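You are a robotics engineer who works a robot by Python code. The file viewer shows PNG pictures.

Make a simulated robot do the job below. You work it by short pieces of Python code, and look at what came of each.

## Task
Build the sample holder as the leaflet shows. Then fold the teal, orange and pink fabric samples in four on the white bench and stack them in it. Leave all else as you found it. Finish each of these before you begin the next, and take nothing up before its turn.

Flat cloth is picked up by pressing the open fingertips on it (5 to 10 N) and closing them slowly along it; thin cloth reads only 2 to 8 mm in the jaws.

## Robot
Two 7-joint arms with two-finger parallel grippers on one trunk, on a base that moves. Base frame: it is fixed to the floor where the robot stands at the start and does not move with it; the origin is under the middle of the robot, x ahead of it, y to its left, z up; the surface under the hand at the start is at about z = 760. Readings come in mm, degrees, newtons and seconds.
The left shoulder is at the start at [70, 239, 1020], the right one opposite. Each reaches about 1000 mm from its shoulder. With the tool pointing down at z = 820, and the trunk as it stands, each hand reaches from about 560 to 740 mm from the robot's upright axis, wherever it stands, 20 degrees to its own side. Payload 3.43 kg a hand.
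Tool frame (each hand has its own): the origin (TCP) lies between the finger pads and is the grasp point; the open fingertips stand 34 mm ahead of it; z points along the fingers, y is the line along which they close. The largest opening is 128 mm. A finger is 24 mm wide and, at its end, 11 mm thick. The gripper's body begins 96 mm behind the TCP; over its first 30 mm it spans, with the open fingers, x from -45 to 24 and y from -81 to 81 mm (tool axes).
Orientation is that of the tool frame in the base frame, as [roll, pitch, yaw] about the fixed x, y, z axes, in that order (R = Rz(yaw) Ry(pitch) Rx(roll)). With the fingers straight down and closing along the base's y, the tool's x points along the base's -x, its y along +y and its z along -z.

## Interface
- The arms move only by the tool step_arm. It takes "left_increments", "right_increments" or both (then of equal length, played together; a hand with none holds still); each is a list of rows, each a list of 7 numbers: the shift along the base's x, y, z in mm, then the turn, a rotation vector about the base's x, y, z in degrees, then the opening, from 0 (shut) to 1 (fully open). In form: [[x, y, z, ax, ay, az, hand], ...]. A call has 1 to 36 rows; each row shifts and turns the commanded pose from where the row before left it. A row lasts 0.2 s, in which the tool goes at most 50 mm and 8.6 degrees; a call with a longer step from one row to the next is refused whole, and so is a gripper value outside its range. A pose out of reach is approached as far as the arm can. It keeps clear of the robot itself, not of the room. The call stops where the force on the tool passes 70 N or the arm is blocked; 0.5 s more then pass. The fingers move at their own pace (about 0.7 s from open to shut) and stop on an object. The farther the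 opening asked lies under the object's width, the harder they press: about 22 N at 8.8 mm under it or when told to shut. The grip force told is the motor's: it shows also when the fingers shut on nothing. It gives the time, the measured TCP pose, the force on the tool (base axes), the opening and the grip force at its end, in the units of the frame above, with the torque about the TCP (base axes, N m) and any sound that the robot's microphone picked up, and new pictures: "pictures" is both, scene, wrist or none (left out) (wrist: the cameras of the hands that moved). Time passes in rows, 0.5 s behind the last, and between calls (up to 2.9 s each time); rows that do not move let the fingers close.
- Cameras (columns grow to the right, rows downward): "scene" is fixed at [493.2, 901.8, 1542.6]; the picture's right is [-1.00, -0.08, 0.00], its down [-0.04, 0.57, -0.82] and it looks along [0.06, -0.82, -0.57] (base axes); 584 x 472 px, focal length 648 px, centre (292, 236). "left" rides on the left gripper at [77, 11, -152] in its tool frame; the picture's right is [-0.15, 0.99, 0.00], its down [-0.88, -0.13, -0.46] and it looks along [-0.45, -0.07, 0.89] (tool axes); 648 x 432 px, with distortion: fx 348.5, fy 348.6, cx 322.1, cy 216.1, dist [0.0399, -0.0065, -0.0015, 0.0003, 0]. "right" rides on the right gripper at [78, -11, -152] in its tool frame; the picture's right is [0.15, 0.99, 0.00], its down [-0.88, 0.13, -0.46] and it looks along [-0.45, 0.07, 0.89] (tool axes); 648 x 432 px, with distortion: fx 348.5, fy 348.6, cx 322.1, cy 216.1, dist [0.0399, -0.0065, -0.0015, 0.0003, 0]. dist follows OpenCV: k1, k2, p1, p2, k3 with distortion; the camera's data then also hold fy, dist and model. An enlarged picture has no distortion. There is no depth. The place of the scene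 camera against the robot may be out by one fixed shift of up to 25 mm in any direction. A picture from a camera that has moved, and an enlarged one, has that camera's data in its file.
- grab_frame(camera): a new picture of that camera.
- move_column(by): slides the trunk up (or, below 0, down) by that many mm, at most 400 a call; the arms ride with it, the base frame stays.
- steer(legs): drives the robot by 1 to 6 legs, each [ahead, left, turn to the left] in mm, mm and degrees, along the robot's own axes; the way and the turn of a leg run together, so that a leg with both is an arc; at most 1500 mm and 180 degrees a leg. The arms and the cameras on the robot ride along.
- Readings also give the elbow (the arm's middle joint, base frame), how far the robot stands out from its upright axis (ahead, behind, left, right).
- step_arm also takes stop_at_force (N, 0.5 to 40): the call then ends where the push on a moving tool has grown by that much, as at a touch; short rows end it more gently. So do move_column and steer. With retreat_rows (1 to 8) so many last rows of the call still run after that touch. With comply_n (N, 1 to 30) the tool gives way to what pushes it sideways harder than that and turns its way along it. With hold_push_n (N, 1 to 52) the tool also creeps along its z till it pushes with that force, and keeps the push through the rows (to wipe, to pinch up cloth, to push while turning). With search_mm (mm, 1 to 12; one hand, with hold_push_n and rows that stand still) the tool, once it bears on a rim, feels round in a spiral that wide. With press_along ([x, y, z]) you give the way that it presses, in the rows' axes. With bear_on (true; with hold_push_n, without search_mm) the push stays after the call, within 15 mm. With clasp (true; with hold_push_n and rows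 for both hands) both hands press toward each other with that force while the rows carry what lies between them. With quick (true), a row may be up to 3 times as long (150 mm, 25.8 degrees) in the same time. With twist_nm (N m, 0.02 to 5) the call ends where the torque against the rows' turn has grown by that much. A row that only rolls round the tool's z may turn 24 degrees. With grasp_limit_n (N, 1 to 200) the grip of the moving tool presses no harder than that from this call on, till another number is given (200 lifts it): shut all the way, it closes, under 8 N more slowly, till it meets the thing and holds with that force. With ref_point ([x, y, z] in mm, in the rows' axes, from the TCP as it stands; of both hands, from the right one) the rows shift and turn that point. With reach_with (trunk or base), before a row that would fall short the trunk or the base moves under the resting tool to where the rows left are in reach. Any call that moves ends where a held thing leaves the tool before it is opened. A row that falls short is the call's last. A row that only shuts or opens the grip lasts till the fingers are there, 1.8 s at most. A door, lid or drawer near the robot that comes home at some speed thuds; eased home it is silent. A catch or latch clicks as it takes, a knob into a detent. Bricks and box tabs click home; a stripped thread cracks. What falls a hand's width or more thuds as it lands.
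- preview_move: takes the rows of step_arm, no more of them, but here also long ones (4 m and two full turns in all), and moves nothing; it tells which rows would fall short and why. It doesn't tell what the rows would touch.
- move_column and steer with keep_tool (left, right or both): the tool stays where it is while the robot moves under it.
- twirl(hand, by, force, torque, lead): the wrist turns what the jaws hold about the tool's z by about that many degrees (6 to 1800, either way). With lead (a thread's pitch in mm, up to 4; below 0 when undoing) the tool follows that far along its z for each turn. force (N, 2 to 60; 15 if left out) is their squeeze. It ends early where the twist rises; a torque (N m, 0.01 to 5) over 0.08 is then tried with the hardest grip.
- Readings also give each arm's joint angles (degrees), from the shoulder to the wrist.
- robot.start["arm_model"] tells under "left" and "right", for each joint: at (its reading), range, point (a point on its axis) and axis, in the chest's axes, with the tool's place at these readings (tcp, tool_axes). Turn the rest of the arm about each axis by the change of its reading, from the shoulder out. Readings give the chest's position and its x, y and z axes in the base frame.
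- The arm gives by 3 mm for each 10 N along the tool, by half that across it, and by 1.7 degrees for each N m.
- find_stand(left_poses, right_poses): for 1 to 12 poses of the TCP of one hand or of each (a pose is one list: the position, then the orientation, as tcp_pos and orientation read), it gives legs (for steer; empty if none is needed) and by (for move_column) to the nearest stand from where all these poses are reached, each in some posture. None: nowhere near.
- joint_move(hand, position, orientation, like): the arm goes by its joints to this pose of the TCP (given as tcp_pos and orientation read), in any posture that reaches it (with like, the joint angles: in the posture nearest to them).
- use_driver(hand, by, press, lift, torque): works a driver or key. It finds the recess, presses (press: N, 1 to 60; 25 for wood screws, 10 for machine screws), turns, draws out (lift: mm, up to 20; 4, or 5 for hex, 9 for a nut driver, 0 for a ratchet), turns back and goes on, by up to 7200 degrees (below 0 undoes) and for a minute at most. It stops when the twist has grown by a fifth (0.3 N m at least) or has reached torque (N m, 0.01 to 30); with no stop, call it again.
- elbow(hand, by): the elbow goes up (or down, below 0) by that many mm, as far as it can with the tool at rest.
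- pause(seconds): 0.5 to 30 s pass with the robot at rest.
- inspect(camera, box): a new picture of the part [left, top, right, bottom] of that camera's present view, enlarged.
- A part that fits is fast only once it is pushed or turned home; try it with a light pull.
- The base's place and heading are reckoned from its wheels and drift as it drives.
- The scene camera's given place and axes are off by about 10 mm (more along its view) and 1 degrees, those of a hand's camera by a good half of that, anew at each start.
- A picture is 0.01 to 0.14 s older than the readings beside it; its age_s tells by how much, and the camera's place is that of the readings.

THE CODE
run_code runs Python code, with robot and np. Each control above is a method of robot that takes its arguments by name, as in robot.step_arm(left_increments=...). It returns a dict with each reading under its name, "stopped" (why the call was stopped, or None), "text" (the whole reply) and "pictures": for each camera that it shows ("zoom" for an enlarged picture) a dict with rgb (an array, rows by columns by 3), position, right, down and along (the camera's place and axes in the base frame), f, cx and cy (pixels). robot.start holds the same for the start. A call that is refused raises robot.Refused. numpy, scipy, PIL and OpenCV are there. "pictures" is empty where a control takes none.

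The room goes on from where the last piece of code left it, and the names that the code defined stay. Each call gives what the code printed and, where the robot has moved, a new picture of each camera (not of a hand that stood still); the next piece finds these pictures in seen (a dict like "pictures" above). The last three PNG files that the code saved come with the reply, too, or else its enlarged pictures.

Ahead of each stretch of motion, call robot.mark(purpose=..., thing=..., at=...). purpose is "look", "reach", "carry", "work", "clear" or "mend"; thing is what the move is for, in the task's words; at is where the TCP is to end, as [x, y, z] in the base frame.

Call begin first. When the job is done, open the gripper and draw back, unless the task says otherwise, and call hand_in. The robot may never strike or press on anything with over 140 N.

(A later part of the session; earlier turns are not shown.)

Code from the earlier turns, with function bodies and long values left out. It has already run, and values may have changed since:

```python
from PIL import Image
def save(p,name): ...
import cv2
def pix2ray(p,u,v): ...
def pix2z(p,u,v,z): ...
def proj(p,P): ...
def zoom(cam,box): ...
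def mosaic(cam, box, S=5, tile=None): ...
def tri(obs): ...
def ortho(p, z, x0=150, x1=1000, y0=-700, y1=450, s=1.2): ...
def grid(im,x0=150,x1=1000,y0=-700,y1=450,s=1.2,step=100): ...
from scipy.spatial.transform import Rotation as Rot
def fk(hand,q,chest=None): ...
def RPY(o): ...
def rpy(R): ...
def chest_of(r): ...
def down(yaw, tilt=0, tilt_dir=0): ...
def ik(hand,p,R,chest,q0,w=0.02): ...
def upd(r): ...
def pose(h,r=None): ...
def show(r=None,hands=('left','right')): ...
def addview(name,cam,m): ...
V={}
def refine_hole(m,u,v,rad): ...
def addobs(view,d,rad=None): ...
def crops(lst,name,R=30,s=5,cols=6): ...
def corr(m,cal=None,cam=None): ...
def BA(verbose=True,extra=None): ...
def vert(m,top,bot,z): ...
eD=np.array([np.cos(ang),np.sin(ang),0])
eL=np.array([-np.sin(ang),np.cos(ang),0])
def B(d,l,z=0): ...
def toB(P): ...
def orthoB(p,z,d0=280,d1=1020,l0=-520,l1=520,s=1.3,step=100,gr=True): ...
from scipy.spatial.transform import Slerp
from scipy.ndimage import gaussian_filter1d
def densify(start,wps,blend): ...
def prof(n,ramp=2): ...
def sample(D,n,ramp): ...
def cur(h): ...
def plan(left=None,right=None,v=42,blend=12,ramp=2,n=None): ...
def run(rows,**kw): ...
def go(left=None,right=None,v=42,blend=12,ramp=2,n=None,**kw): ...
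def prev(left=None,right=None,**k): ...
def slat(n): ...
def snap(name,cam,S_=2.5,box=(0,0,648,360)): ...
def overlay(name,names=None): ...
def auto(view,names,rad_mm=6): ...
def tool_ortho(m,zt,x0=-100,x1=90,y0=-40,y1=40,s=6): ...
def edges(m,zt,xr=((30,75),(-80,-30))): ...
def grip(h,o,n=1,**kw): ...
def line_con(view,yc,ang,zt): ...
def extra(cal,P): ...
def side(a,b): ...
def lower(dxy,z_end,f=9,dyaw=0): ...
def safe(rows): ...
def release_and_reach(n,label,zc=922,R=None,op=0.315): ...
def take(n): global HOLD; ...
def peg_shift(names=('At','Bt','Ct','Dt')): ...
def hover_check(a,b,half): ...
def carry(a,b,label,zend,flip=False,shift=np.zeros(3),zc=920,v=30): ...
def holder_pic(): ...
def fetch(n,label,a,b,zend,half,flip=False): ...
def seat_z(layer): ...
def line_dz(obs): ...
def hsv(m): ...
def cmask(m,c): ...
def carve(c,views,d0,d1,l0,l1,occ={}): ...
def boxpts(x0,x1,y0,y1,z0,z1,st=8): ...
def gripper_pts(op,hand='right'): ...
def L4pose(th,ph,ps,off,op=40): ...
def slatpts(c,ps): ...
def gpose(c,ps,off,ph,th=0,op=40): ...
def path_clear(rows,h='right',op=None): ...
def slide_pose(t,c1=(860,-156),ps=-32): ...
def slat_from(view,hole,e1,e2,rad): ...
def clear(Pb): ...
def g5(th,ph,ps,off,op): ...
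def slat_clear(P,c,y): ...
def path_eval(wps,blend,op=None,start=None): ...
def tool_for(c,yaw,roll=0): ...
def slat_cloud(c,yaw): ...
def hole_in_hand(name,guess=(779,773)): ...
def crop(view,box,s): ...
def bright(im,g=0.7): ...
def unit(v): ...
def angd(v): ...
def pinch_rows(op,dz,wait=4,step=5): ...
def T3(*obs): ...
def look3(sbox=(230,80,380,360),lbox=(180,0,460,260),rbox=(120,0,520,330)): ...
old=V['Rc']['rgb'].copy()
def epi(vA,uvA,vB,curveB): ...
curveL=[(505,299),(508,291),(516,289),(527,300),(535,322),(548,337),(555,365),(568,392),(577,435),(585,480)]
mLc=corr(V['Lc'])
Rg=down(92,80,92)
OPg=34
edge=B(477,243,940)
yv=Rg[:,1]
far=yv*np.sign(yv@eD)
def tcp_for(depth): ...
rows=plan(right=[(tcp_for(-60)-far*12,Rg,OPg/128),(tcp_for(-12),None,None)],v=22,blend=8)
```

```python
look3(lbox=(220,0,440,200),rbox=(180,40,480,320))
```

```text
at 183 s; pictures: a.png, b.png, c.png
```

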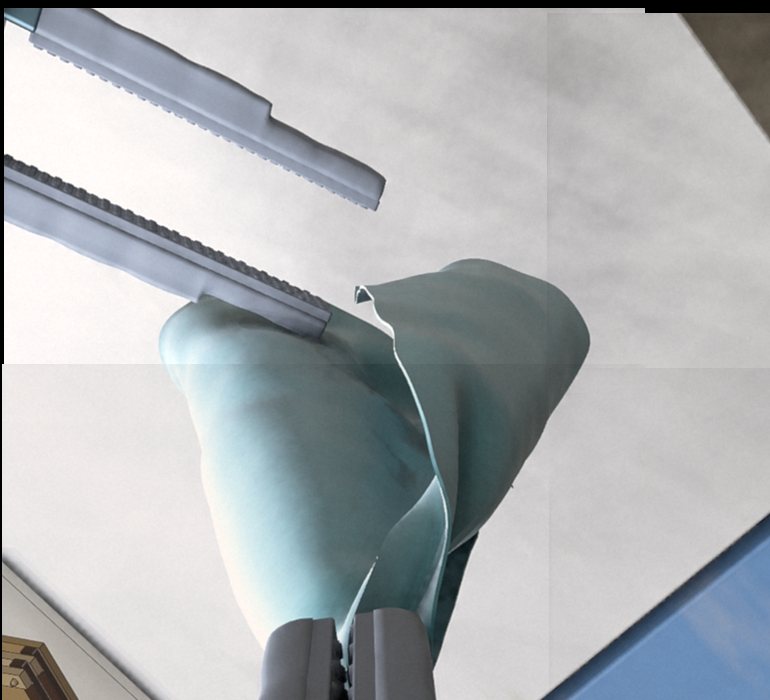

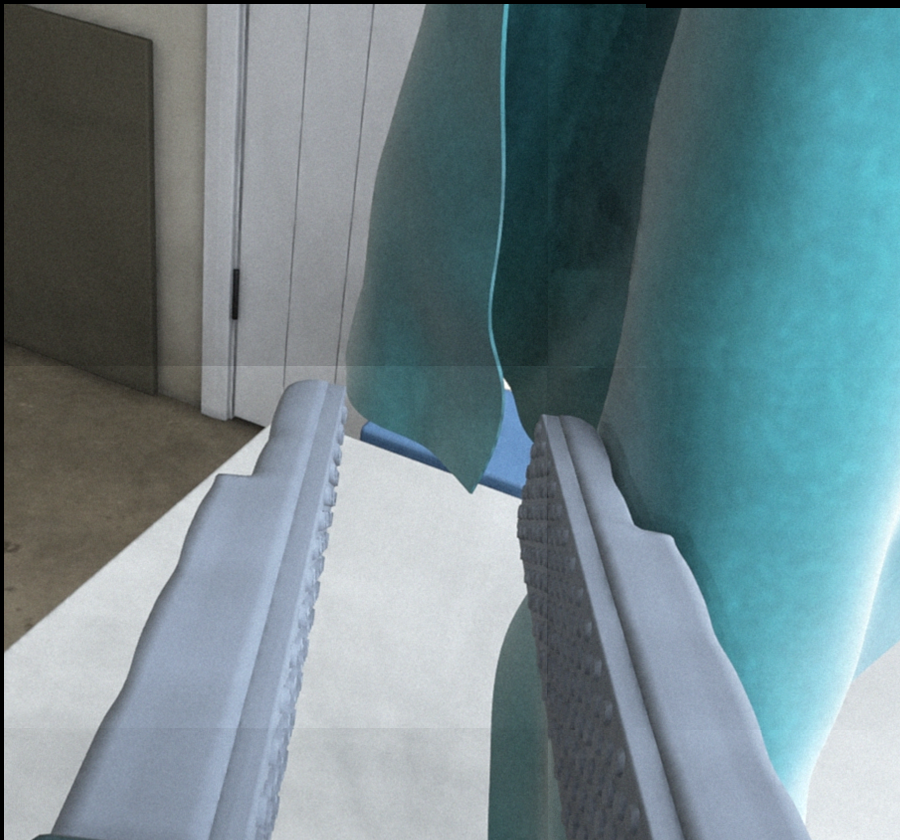

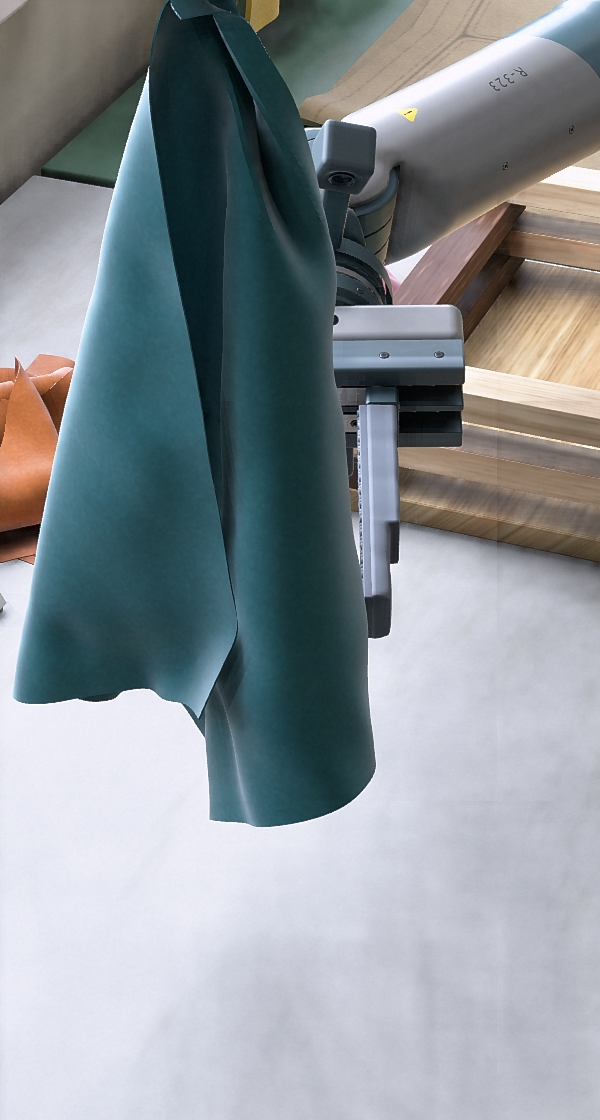

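```python
C3=T3(('Lc',357,302),('Rc',472,492)); p,R=pose('right'); print('corner in tool',R.T@(C3-p))
a=R[:,2]
rows=np.array([[*(a*10),0,0,0,34/128],[*(a*14-far*2),0,0,0,34/128],[*(a*10-far*2),0,0,0,30/128],[0,0,0,0,0,0,16/128],[0,0,0,0,0,0,0]])
run({'right':rows}); show(hands=['right'])
look3(lbox=(220,0,440,200),rbox=(180,40,480,320))
```

```text
[476.9 241.7 928. ] err [2.5 2.5]
corner in tool [-12.   12.3  46.1]
t 184.5 stopped None chest z 1333.8
  right [514.4, 57.2, 942.0] [-179.1, -80.1, 91.6] F [-0.8, 1.0, -2.3] T [0.35, -0.04, -0.16] open 1.8 grip 22.4 q [33.6, 29.6, -60.5, 94.0, -59.7, 40.7, -81.6] el [297.0, -426.0, 1021.0]
at 187 s; pictures: scene, right, a.png, b.png, c.png
```

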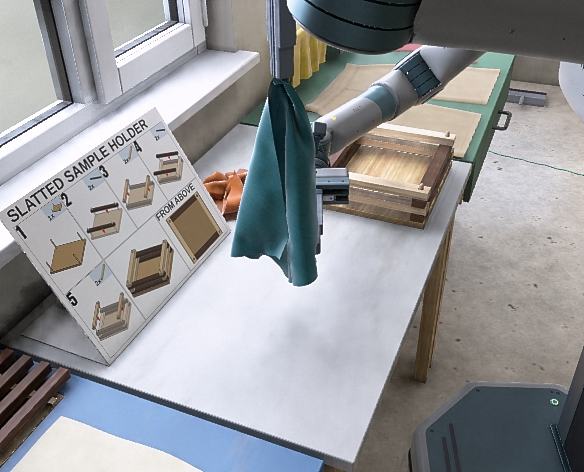

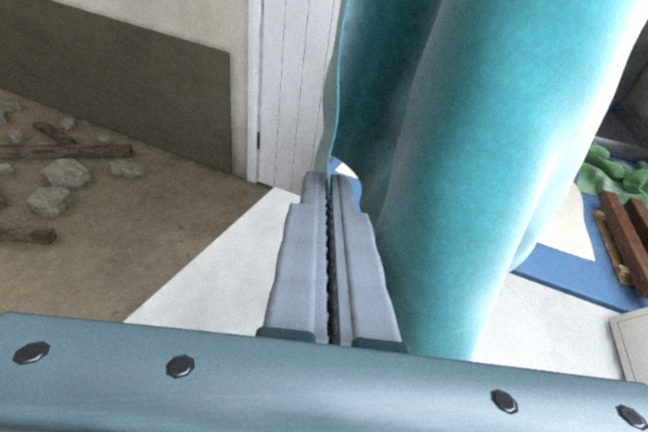

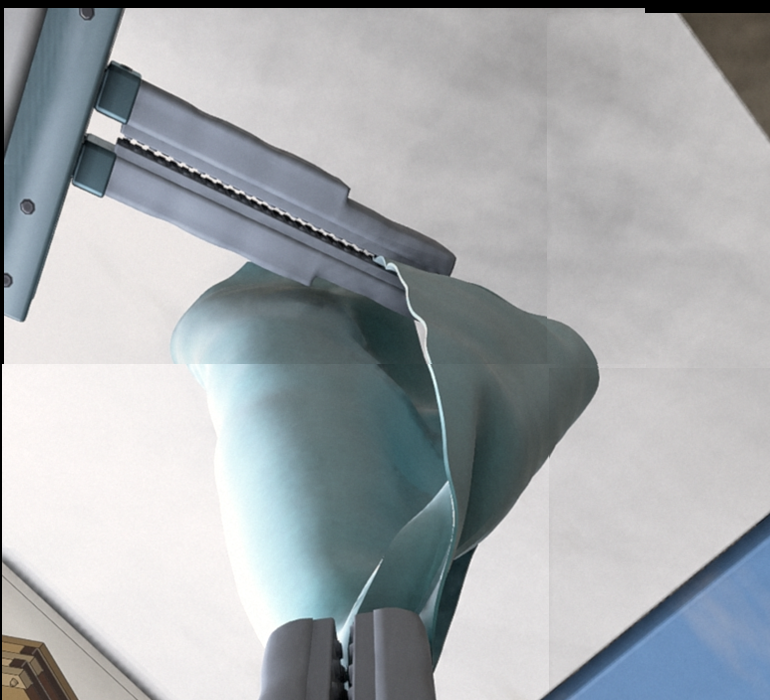

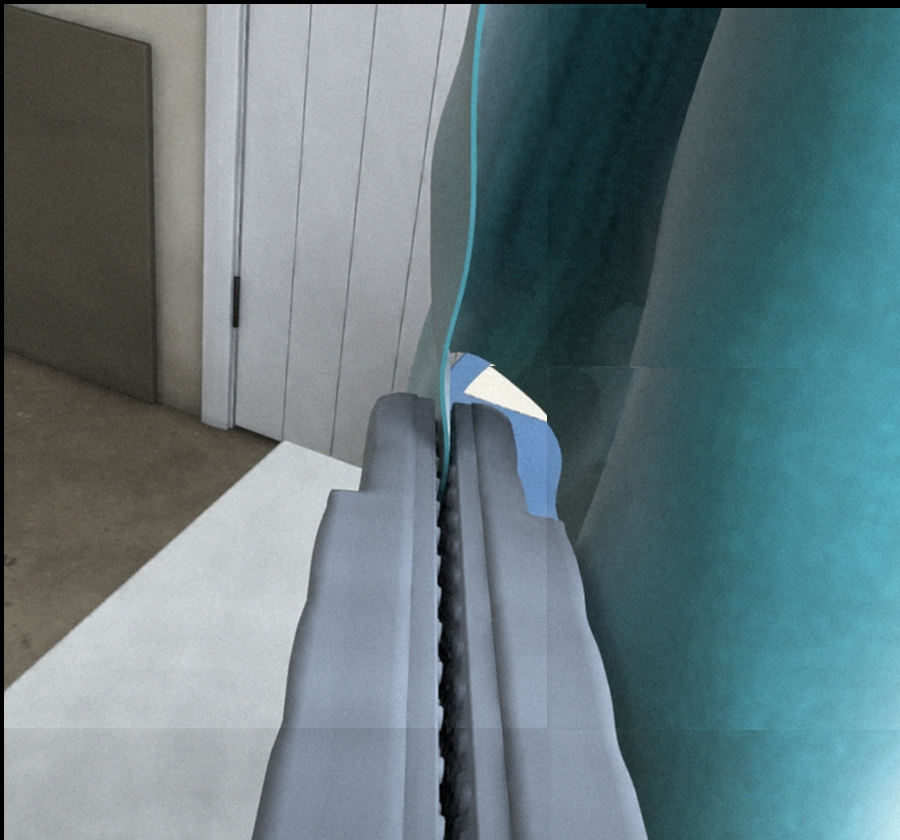

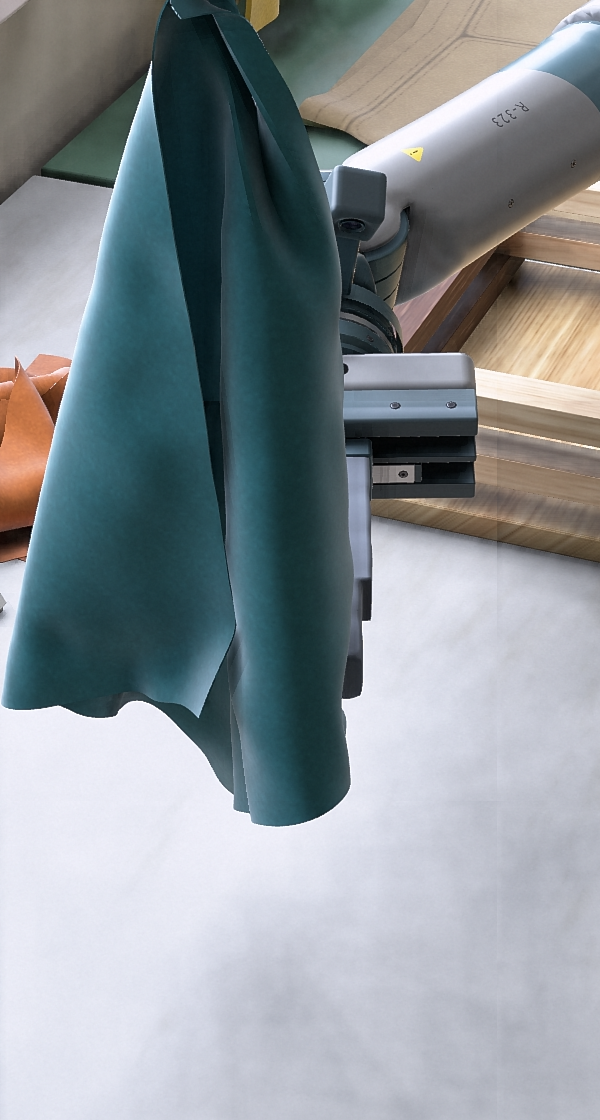

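```python
def tip(h):
    p,R=pose(h); return p+R[:,2]*34
def at_tip(P,R): return np.asarray(P)-R[:,2]*34
print(toB(tip('left')),toB(tip('right')),np.linalg.norm(tip('left')-tip('right')))
RLh=down(250.5,8,250.5); RRh=down(70.5,12,70.5)
WL=[(at_tip(B(625,432,1105),RLh),RLh,None)]
WR=[(at_tip(B(520,200,990),down(80,55,80)),down(80,55,80),None),(at_tip(B(625,160,1100),RRh),RRh,None)]
rows=plan(left=WL,right=WR,v=25,ramp=3,blend=25)
def pairdist(rows):
    st={h:list(pose(h)) for h in ('left','right')}; out=[]
    for i in range(len(rows['left'])):
        for h in st:
            st[h][0]=st[h][0]+rows[h][i,:3]; st[h][1]=Rot.from_rotvec(np.radians(rows[h][i,3:6])).as_matrix()@st[h][1]
        out.append(np.linalg.norm(st['left'][0]+st['left'][1][:,2]*34-st['right'][0]-st['right'][1][:,2]*34))
    return np.round(out)
print(pairdist(rows))
robot.mark(purpose='work',thing='spread the teal sample between both hands',at=[float(x) for x in WR[-1][0]])
if safe(rows): run(rows)
show()
```

```text
[ 494.9  261.3 1220.6] [453.2 256.7 936.2] 287.5188186483402
[283. 275. 264. 251. 240. 232. 226. 222. 218. 216. 218. 222. 229. 238. 250. 261. 268. 272.]
t 192.0 stopped None chest z 1334.0
  left [735.0, 202.3, 1138.8] [-179.9, -8.0, -109.3] F [-1.5, 3.8, -0.1] T [-0.69, -0.38, 0.17] open 1.6 grip 21.8 q [92.2, 29.4, -87.2, 68.8, 97.7, -91.3, 110.5] el [459.0, 421.0, 1351.0]
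  right [640.7, -63.9, 1133.7] [179.7, -12.0, 70.6] F [-4.4, 0.4, -2.8] T [-0.03, -0.81, -0.21] open 1.8 grip 22.2 q [90.3, 27.8, -85.3, 96.5, -89.4, 82.7, -1.9] el [464.0, -411.0, 1339.0]
at 192 s; pictures: scene, right, left
```

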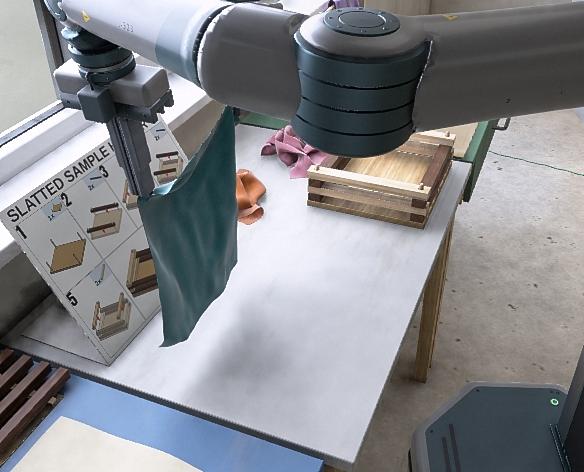

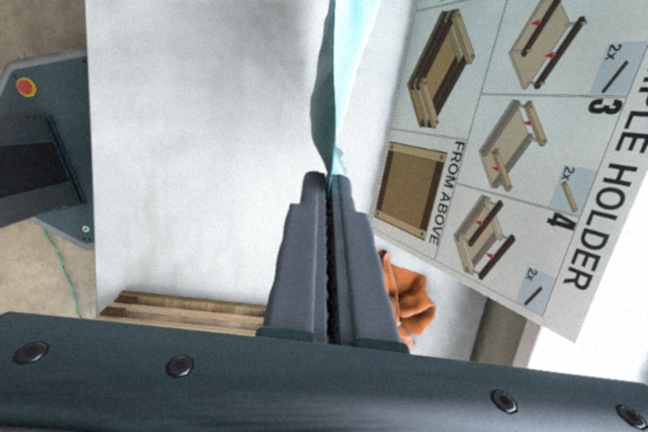

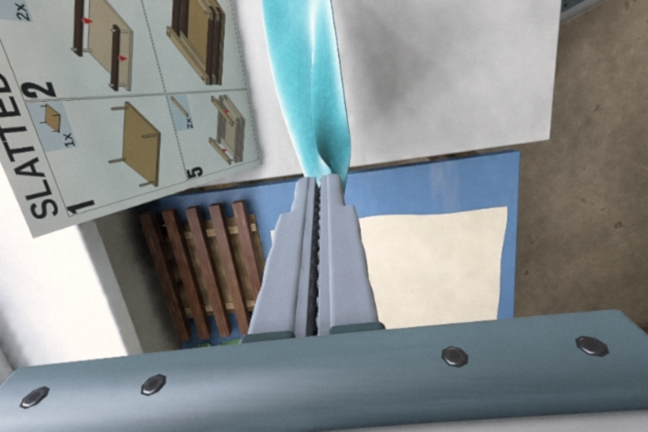

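```python
look3(sbox=(100,80,360,440),lbox=(150,0,500,300),rbox=(150,0,500,300))
```

```text
at 193 s; pictures: a.png, b.png, c.png
```

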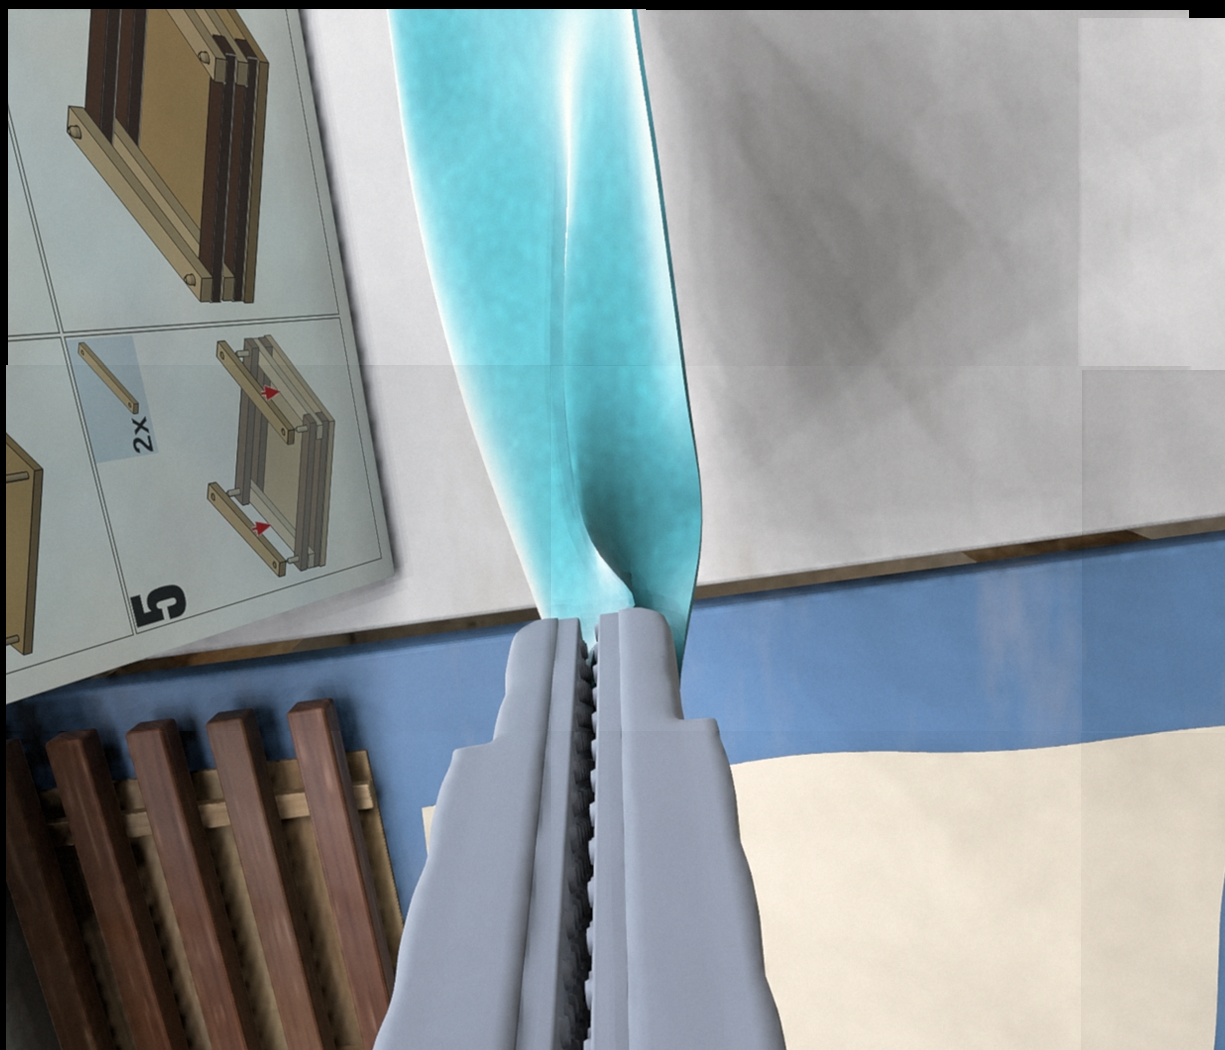

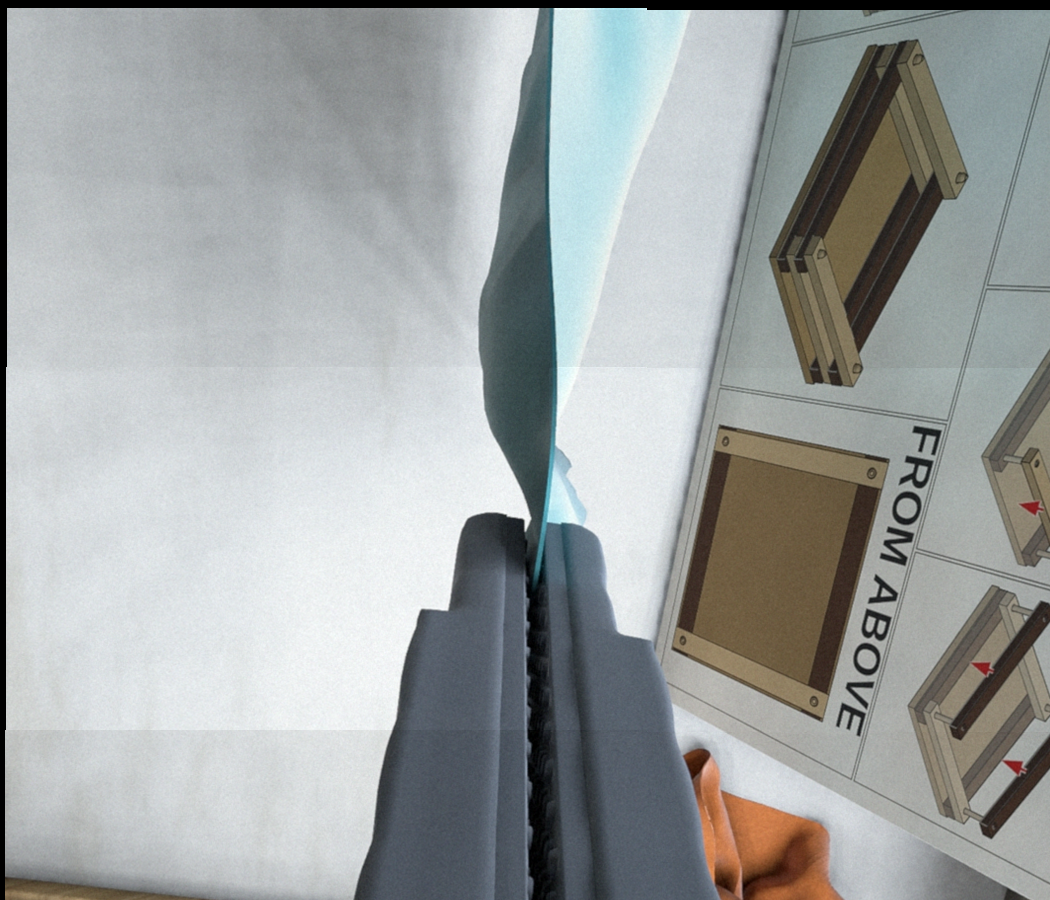

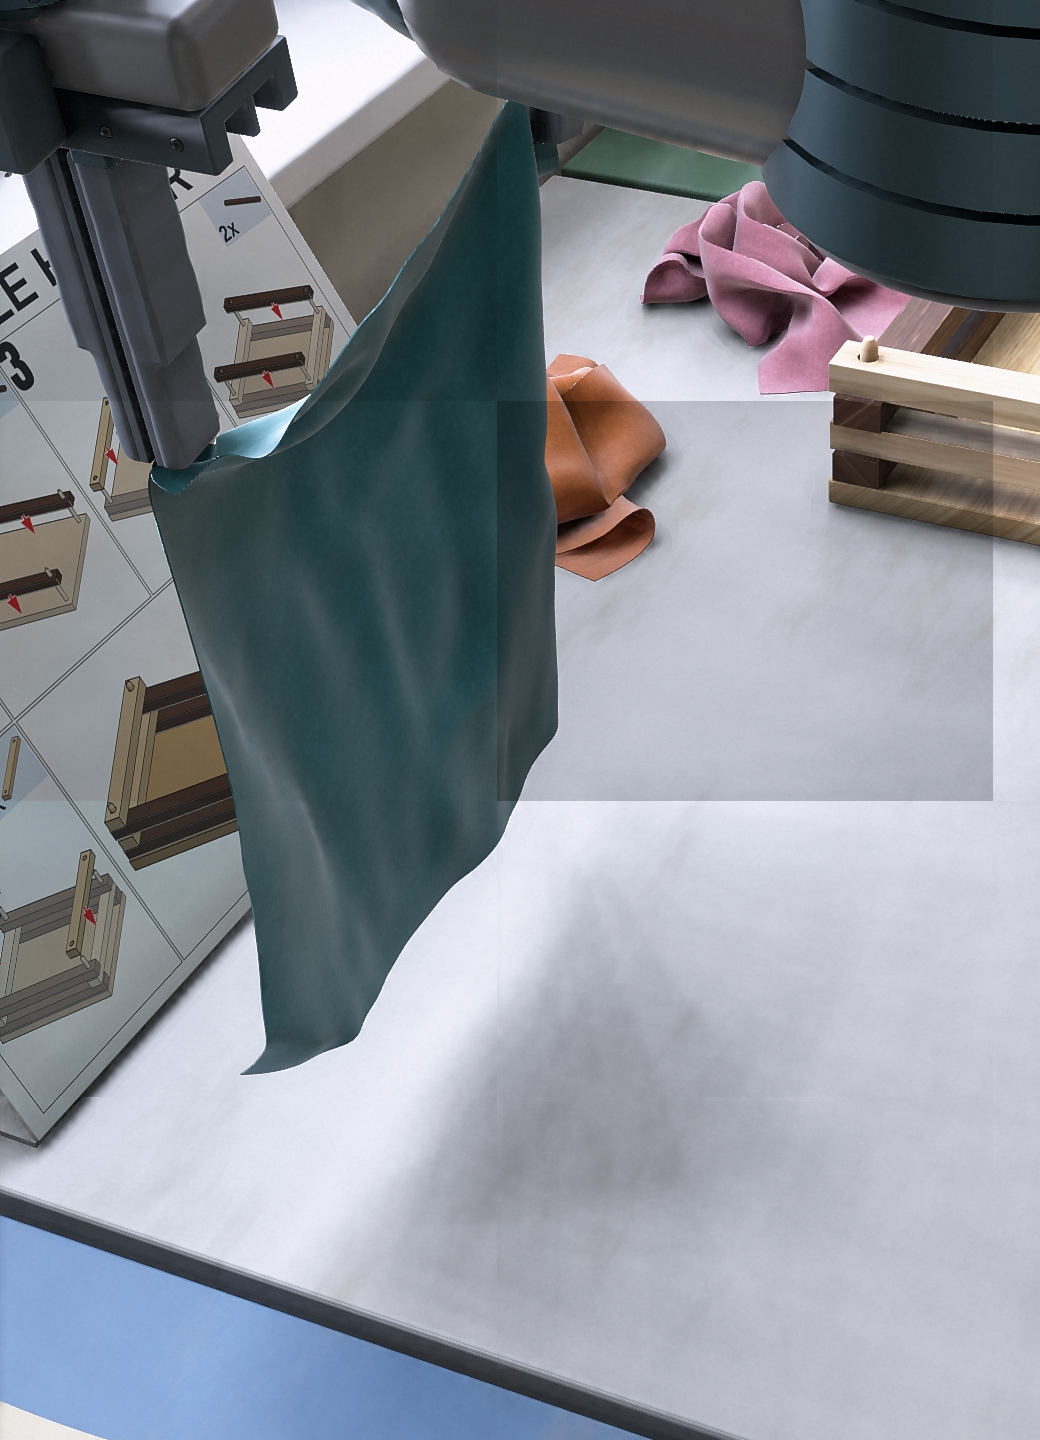

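```python
def pix2d(m,u,v,d0):
    o,d=pix2ray(m,u,v); o=toB(o); d=toB(d); return o+d*(d0-o[0])/d[0]
m=corr(V['Sc'])
for n,(u,v),ds in [('BL',(242,1075),(635,645,655)),('left edge low',(267,1040),(620,630,640)),('BR',(558,731),(620,630,640)),('TL',(173,495),(605,612)),('bottom mid',(450,885),(620,630,640))]:
    print(n,[pix2d(m,u,v,d) for d in ds])
print(toB(tip('left')),toB(tip('right')))
mr=corr(V['Rc']); print('BR?',end=' '); T3(('Sc',558,731),('Rc',585,520))
```

```text
BL [array([635. , 443.7, 821.7]), array([645. , 431.8, 806.8]), array([655. , 419.8, 791.9])]
left edge low [array([620. , 443.5, 846. ]), array([630. , 431.2, 831.1]), array([640. , 418.8, 816.2])]
BR [array([620. , 200.1, 821.5]), array([630. , 182.6, 806.1]), array([640. , 165.1, 790.7])]
TL [array([ 605. ,  460.1, 1107.1]), array([ 612. ,  451.5, 1100.3])]
bottom mid [array([620. , 304.4, 812.3]), array([630. , 289.1, 796.7]), array([640. , 273.8, 781.1])]
[ 625.4  431.3 1105.1] [ 625.4  160.7 1100.4]
BR? [670.6 124.6 752.7] err [6.5 6.5]
at 193 s; pictures: none, as the robot has not moved
```

```python
RLh=down(250.5,4,250.5); RRh=down(70.5,8,70.5)
def both(seq,lL,lR,RL=None,RR=None,dzR=0,o=None):
    RL=RLh if RL is None else RL; RR=RRh if RR is None else RR
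    return dict(left=[(at_tip(B(d,lL,z),RL),RL,o) for d,z in seq],right=[(at_tip(B(d,lR,z+dzR),RR),RR,o) for d,z in seq])
seqA=[(690,1100)]
seqB=[(686,1072),(640,1022),(400,805),(372,790)]
rows=plan(**both(seqA+seqB+[(520,880),(665,775)],437,157,dzR=-3),v=45); print(len(rows['left']),safe(rows))
robot.mark(purpose='work',thing='lay the teal sample flat on the bench',at=[float(x) for x in at_tip(B(372,157,790),RRh)])
go(**both(seqA,437,157,dzR=-3),v=14,ramp=2)
go(**both(seqB,437,157,dzR=-3),v=24,ramp=3,blend=8)
show()
```

```text
22 True
t 200.7 stopped None chest z 1335.3
  left [495.9, 291.2, 824.0] [179.9, -4.2, -109.5] F [-1.5, 3.9, 0.1] T [-0.74, -0.39, 0.13] open 1.6 grip 22.8 q [65.0, 52.3, -100.6, 107.1, 67.9, -63.9, 130.7] el [328.0, 559.0, 1208.0]
  right [401.3, 18.5, 821.5] [-179.9, -8.2, 70.3] F [-4.1, 0.4, -2.6] T [-0.04, -0.79, -0.16] open 1.8 grip 21.9 q [61.0, 18.1, -104.8, 113.9, -129.9, 74.3, 32.9] el [431.0, -343.0, 1126.0]
at 201 s; pictures: scene, right, left
```

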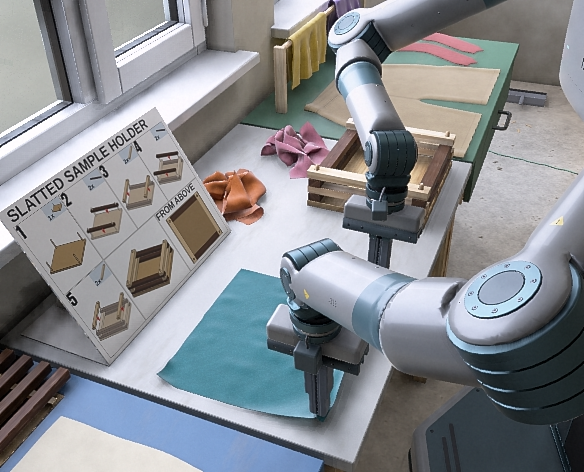

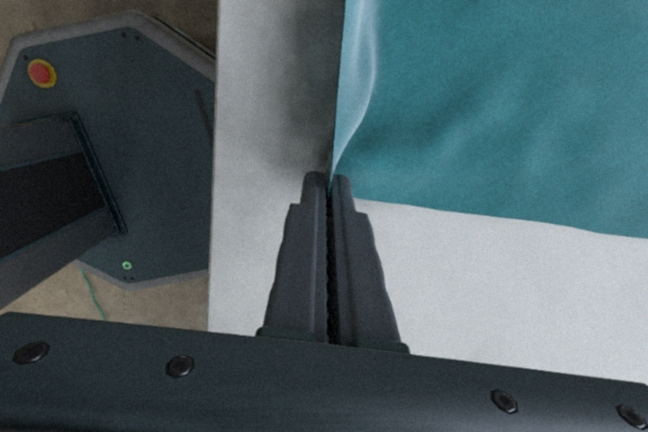

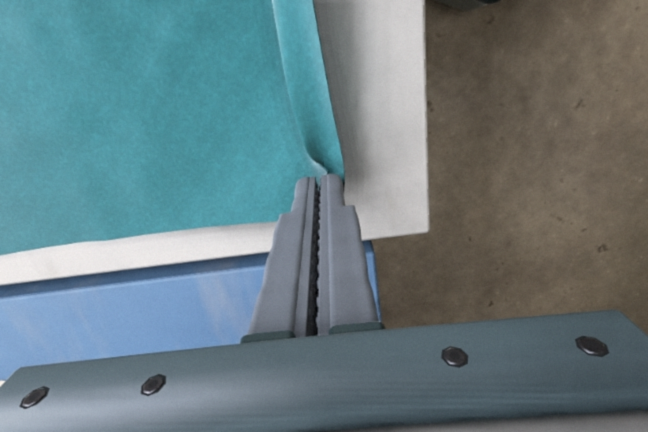

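```python
def top_view(names=('Sc','Lc','Rc'),z=762.5,box=(290,740,-130,500),s=1.6):
    return [orthoB(corr(V[n]),z,*box,s,50) for n in names]
def full3(sbox=(90,170,450,472)):
    snap('Lc','left',2.5,(0,0,648,350)); snap('Rc','right',2.5,(0,0,648,350)); addview('Sc','scene',mosaic('scene',list(sbox),3.5))
full3(); a,b,c_=top_view(); save(V['Sc'],'a.png'); Image.fromarray(a).save('b.png'); Image.fromarray(np.vstack([b,c_])).save('c.png')
```

```text
at 201 s; pictures: a.png, b.png, c.png
```

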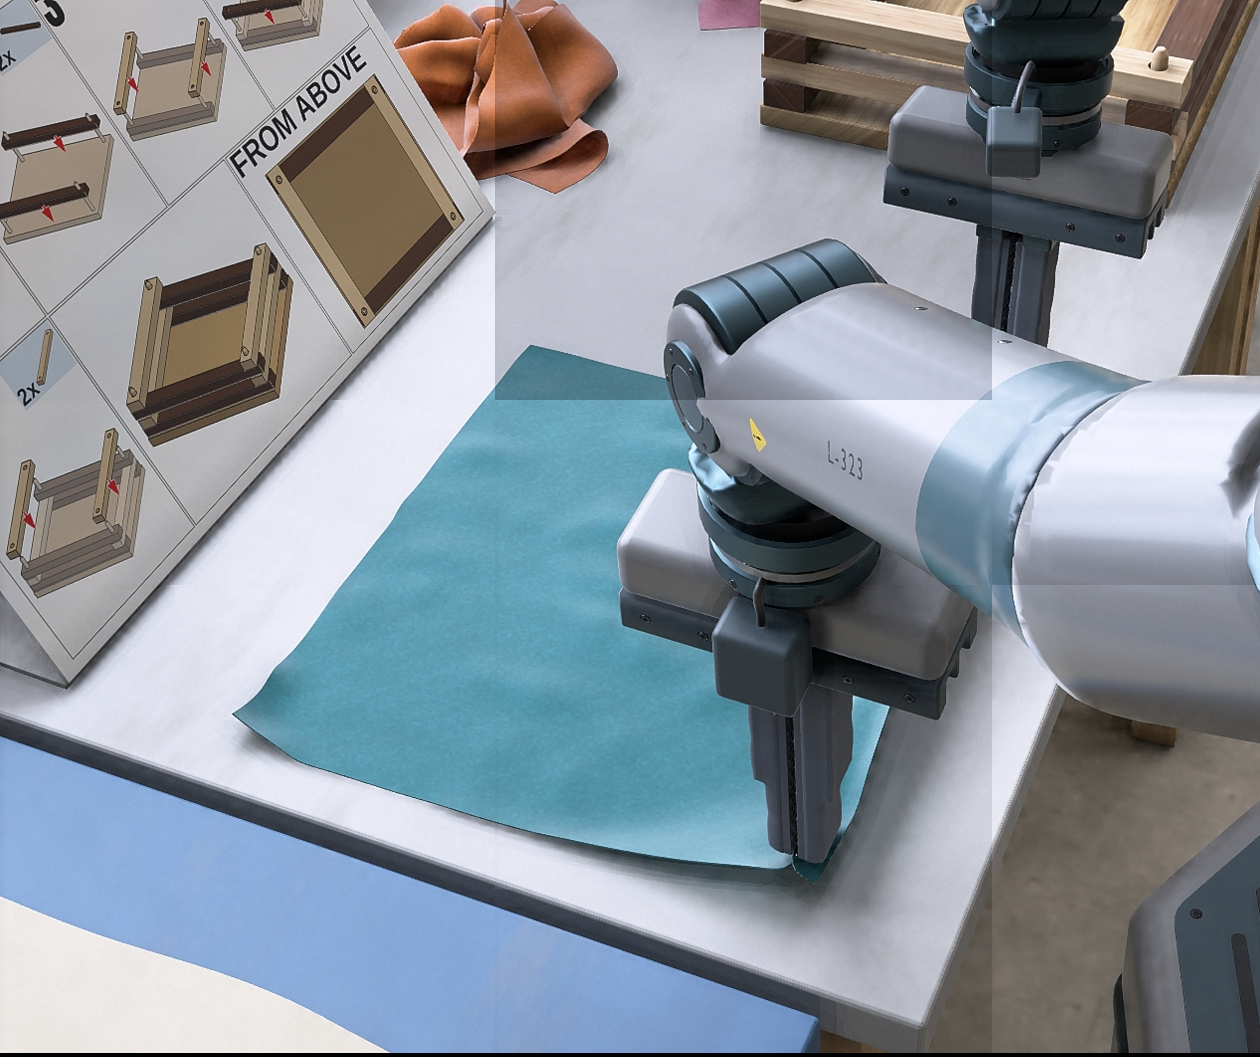

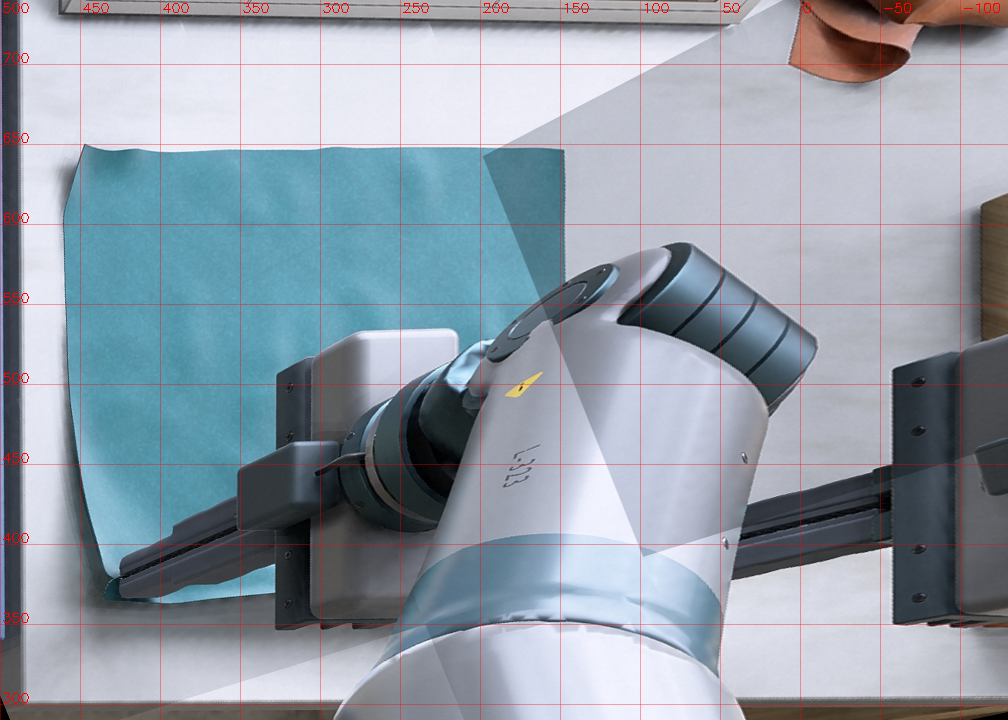

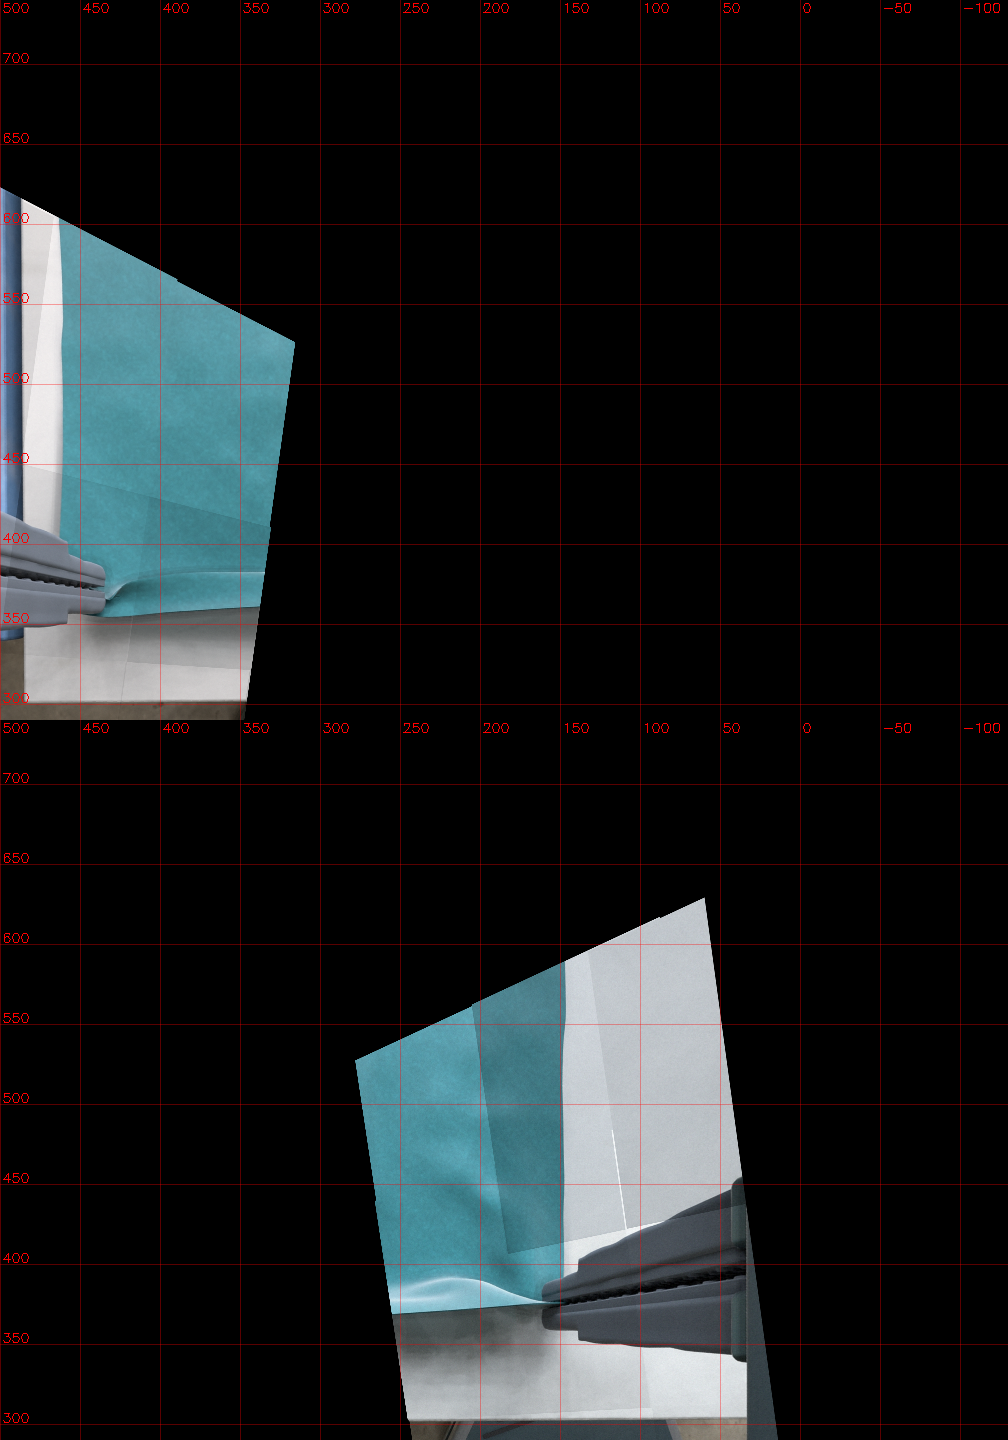

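```python
RLe=down(250.5,2,250.5); RRe=Rot.from_rotvec(eL*np.radians(18)).as_matrix()@down(70.5,8,70.5); print(toB(RRe[:,2]))
WL=[(at_tip(B(425,437,848),RLh),RLh,None),(at_tip(B(500,437,868),RLh),RLh,None),(at_tip(B(575,437,838),RLe),RLe,None),(at_tip(B(629,437,782),RLe),RLe,None),(at_tip(B(630,437,773),RLe),RLe,None)]
WR=[(at_tip(B(425,157,846),RRh),RRh,None),(at_tip(B(500,157,866),RRh),RRh,None),(at_tip(B(574,157,836),RRe),RRe,None),(at_tip(B(626,157,783),RRe),RRe,None),(at_tip(B(627,157,774),RRe),RRe,None)]
def plan_sync(WL,WR,n,blend=10,ramp=3):
    # both hands pass their way points at the same time
    out={}
    sL=[cur('left')[0]]+[w[0] for w in WL]; sR=[cur('right')[0]]+[w[0] for w in WR]
    seg=np.array([max(np.linalg.norm(sL[i+1]-sL[i]),np.linalg.norm(sR[i+1]-sR[i]),2) for i in range(len(WL))]); T=np.r_[0,np.cumsum(seg)]; tt=np.linspace(0,T[-1],int(T[-1])+1)
    for h,W in (('left',WL),('right',WR)):
        p0,R0,o0=cur(h); P=[p0];Rs=[R0];O=[o0]
        for p,R,o in W: P.append(np.array(p)); Rs.append(Rs[-1] if R is None else R); O.append(O[-1] if o is None else o)
        P=np.array(P); pp=np.stack([np.interp(tt,T,P[:,k]) for k in range(3)],1); qq=Slerp(T,Rot.from_matrix(Rs))(np.minimum(tt,T[-1])).as_quat()
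        for i in range(1,len(qq)):
            if qq[i]@qq[i-1]<0: qq[i]*=-1
        def sm(a):
            k=min(len(a)-1,int(4*blend)); e=np.vstack([2*a[0]-a[k:0:-1],a,2*a[-1]-a[-2:-k-2:-1]]); b=gaussian_filter1d(e,blend,axis=0,mode='nearest')[k:k+len(a)]; b[0]=a[0];b[-1]=a[-1]; return b
        if blend: pp=sm(pp); qq=sm(qq)
        out[h]=sample((pp,qq/np.linalg.norm(qq,axis=1)[:,None],np.interp(tt,T,O)),n,ramp)
    return out
rows=plan_sync(WL,WR,20); print(pairdist(rows),max(np.linalg.norm(r[:,3:6],axis=1).max() for r in rows.values()))
robot.mark(purpose='work',thing='first fold of the teal sample',at=[float(x) for x in WR[-1][0]])
if safe(rows): run(rows)
show()
```

```text
[-0.3  0.1 -0.9]
[281. 281. 281. 281. 280. 280. 280. 280. 280. 280. 280. 280. 280. 280. 280. 280. 280. 280. 280. 280.] 3.9260292303167725
t 205.3 stopped None chest z 1334.3
  left [740.6, 202.2, 806.0] [-179.5, -1.9, -109.6] F [-0.9, 3.4, -0.1] T [-0.66, -0.26, 0.11] open 1.6 grip 22.3 q [67.9, 18.7, -93.8, 48.0, 82.9, -66.9, 101.4] el [455.0, 346.0, 1176.0]
  right [652.3, -70.0, 806.0] [-162.0, -7.6, 68.0] F [-4.5, -1.2, -2.1] T [0.22, -0.69, -0.29] open 1.8 grip 22.3 q [65.1, 14.6, -91.5, 54.5, -85.5, 71.9, -32.8] el [453.0, -316.0, 1156.0]
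at 205 s; pictures: scene, right, left
```

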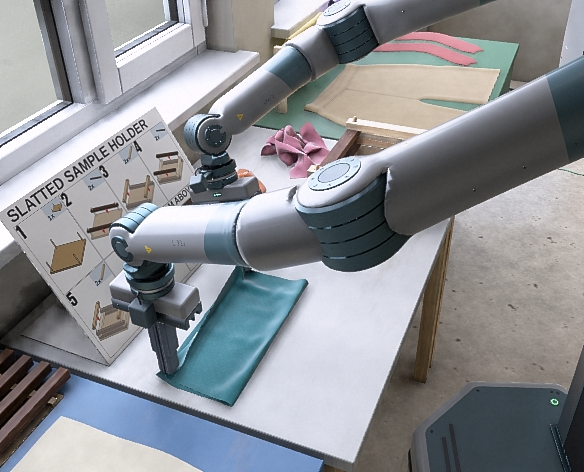

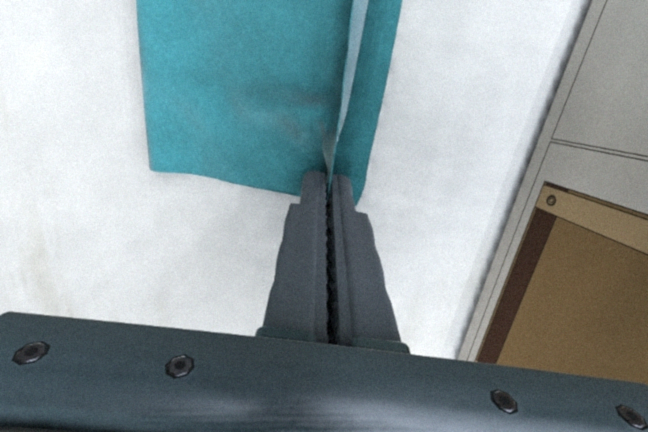

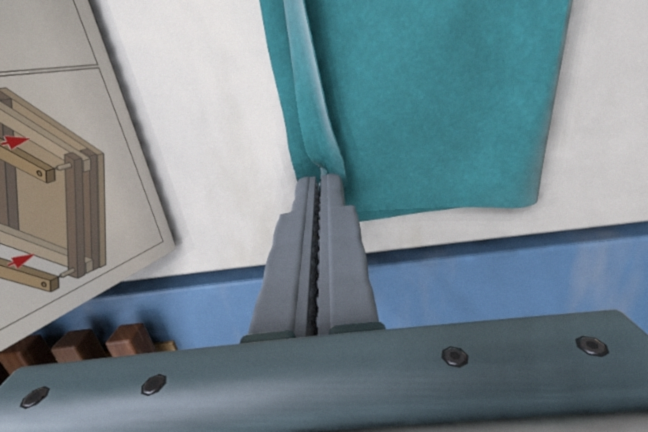

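```python
full3(); save(V['Sc'],'a.png'); save(V['Lc'],'b.png'); save(V['Rc'],'c.png')
```

```text
at 205 s; pictures: a.png, b.png, c.png
```

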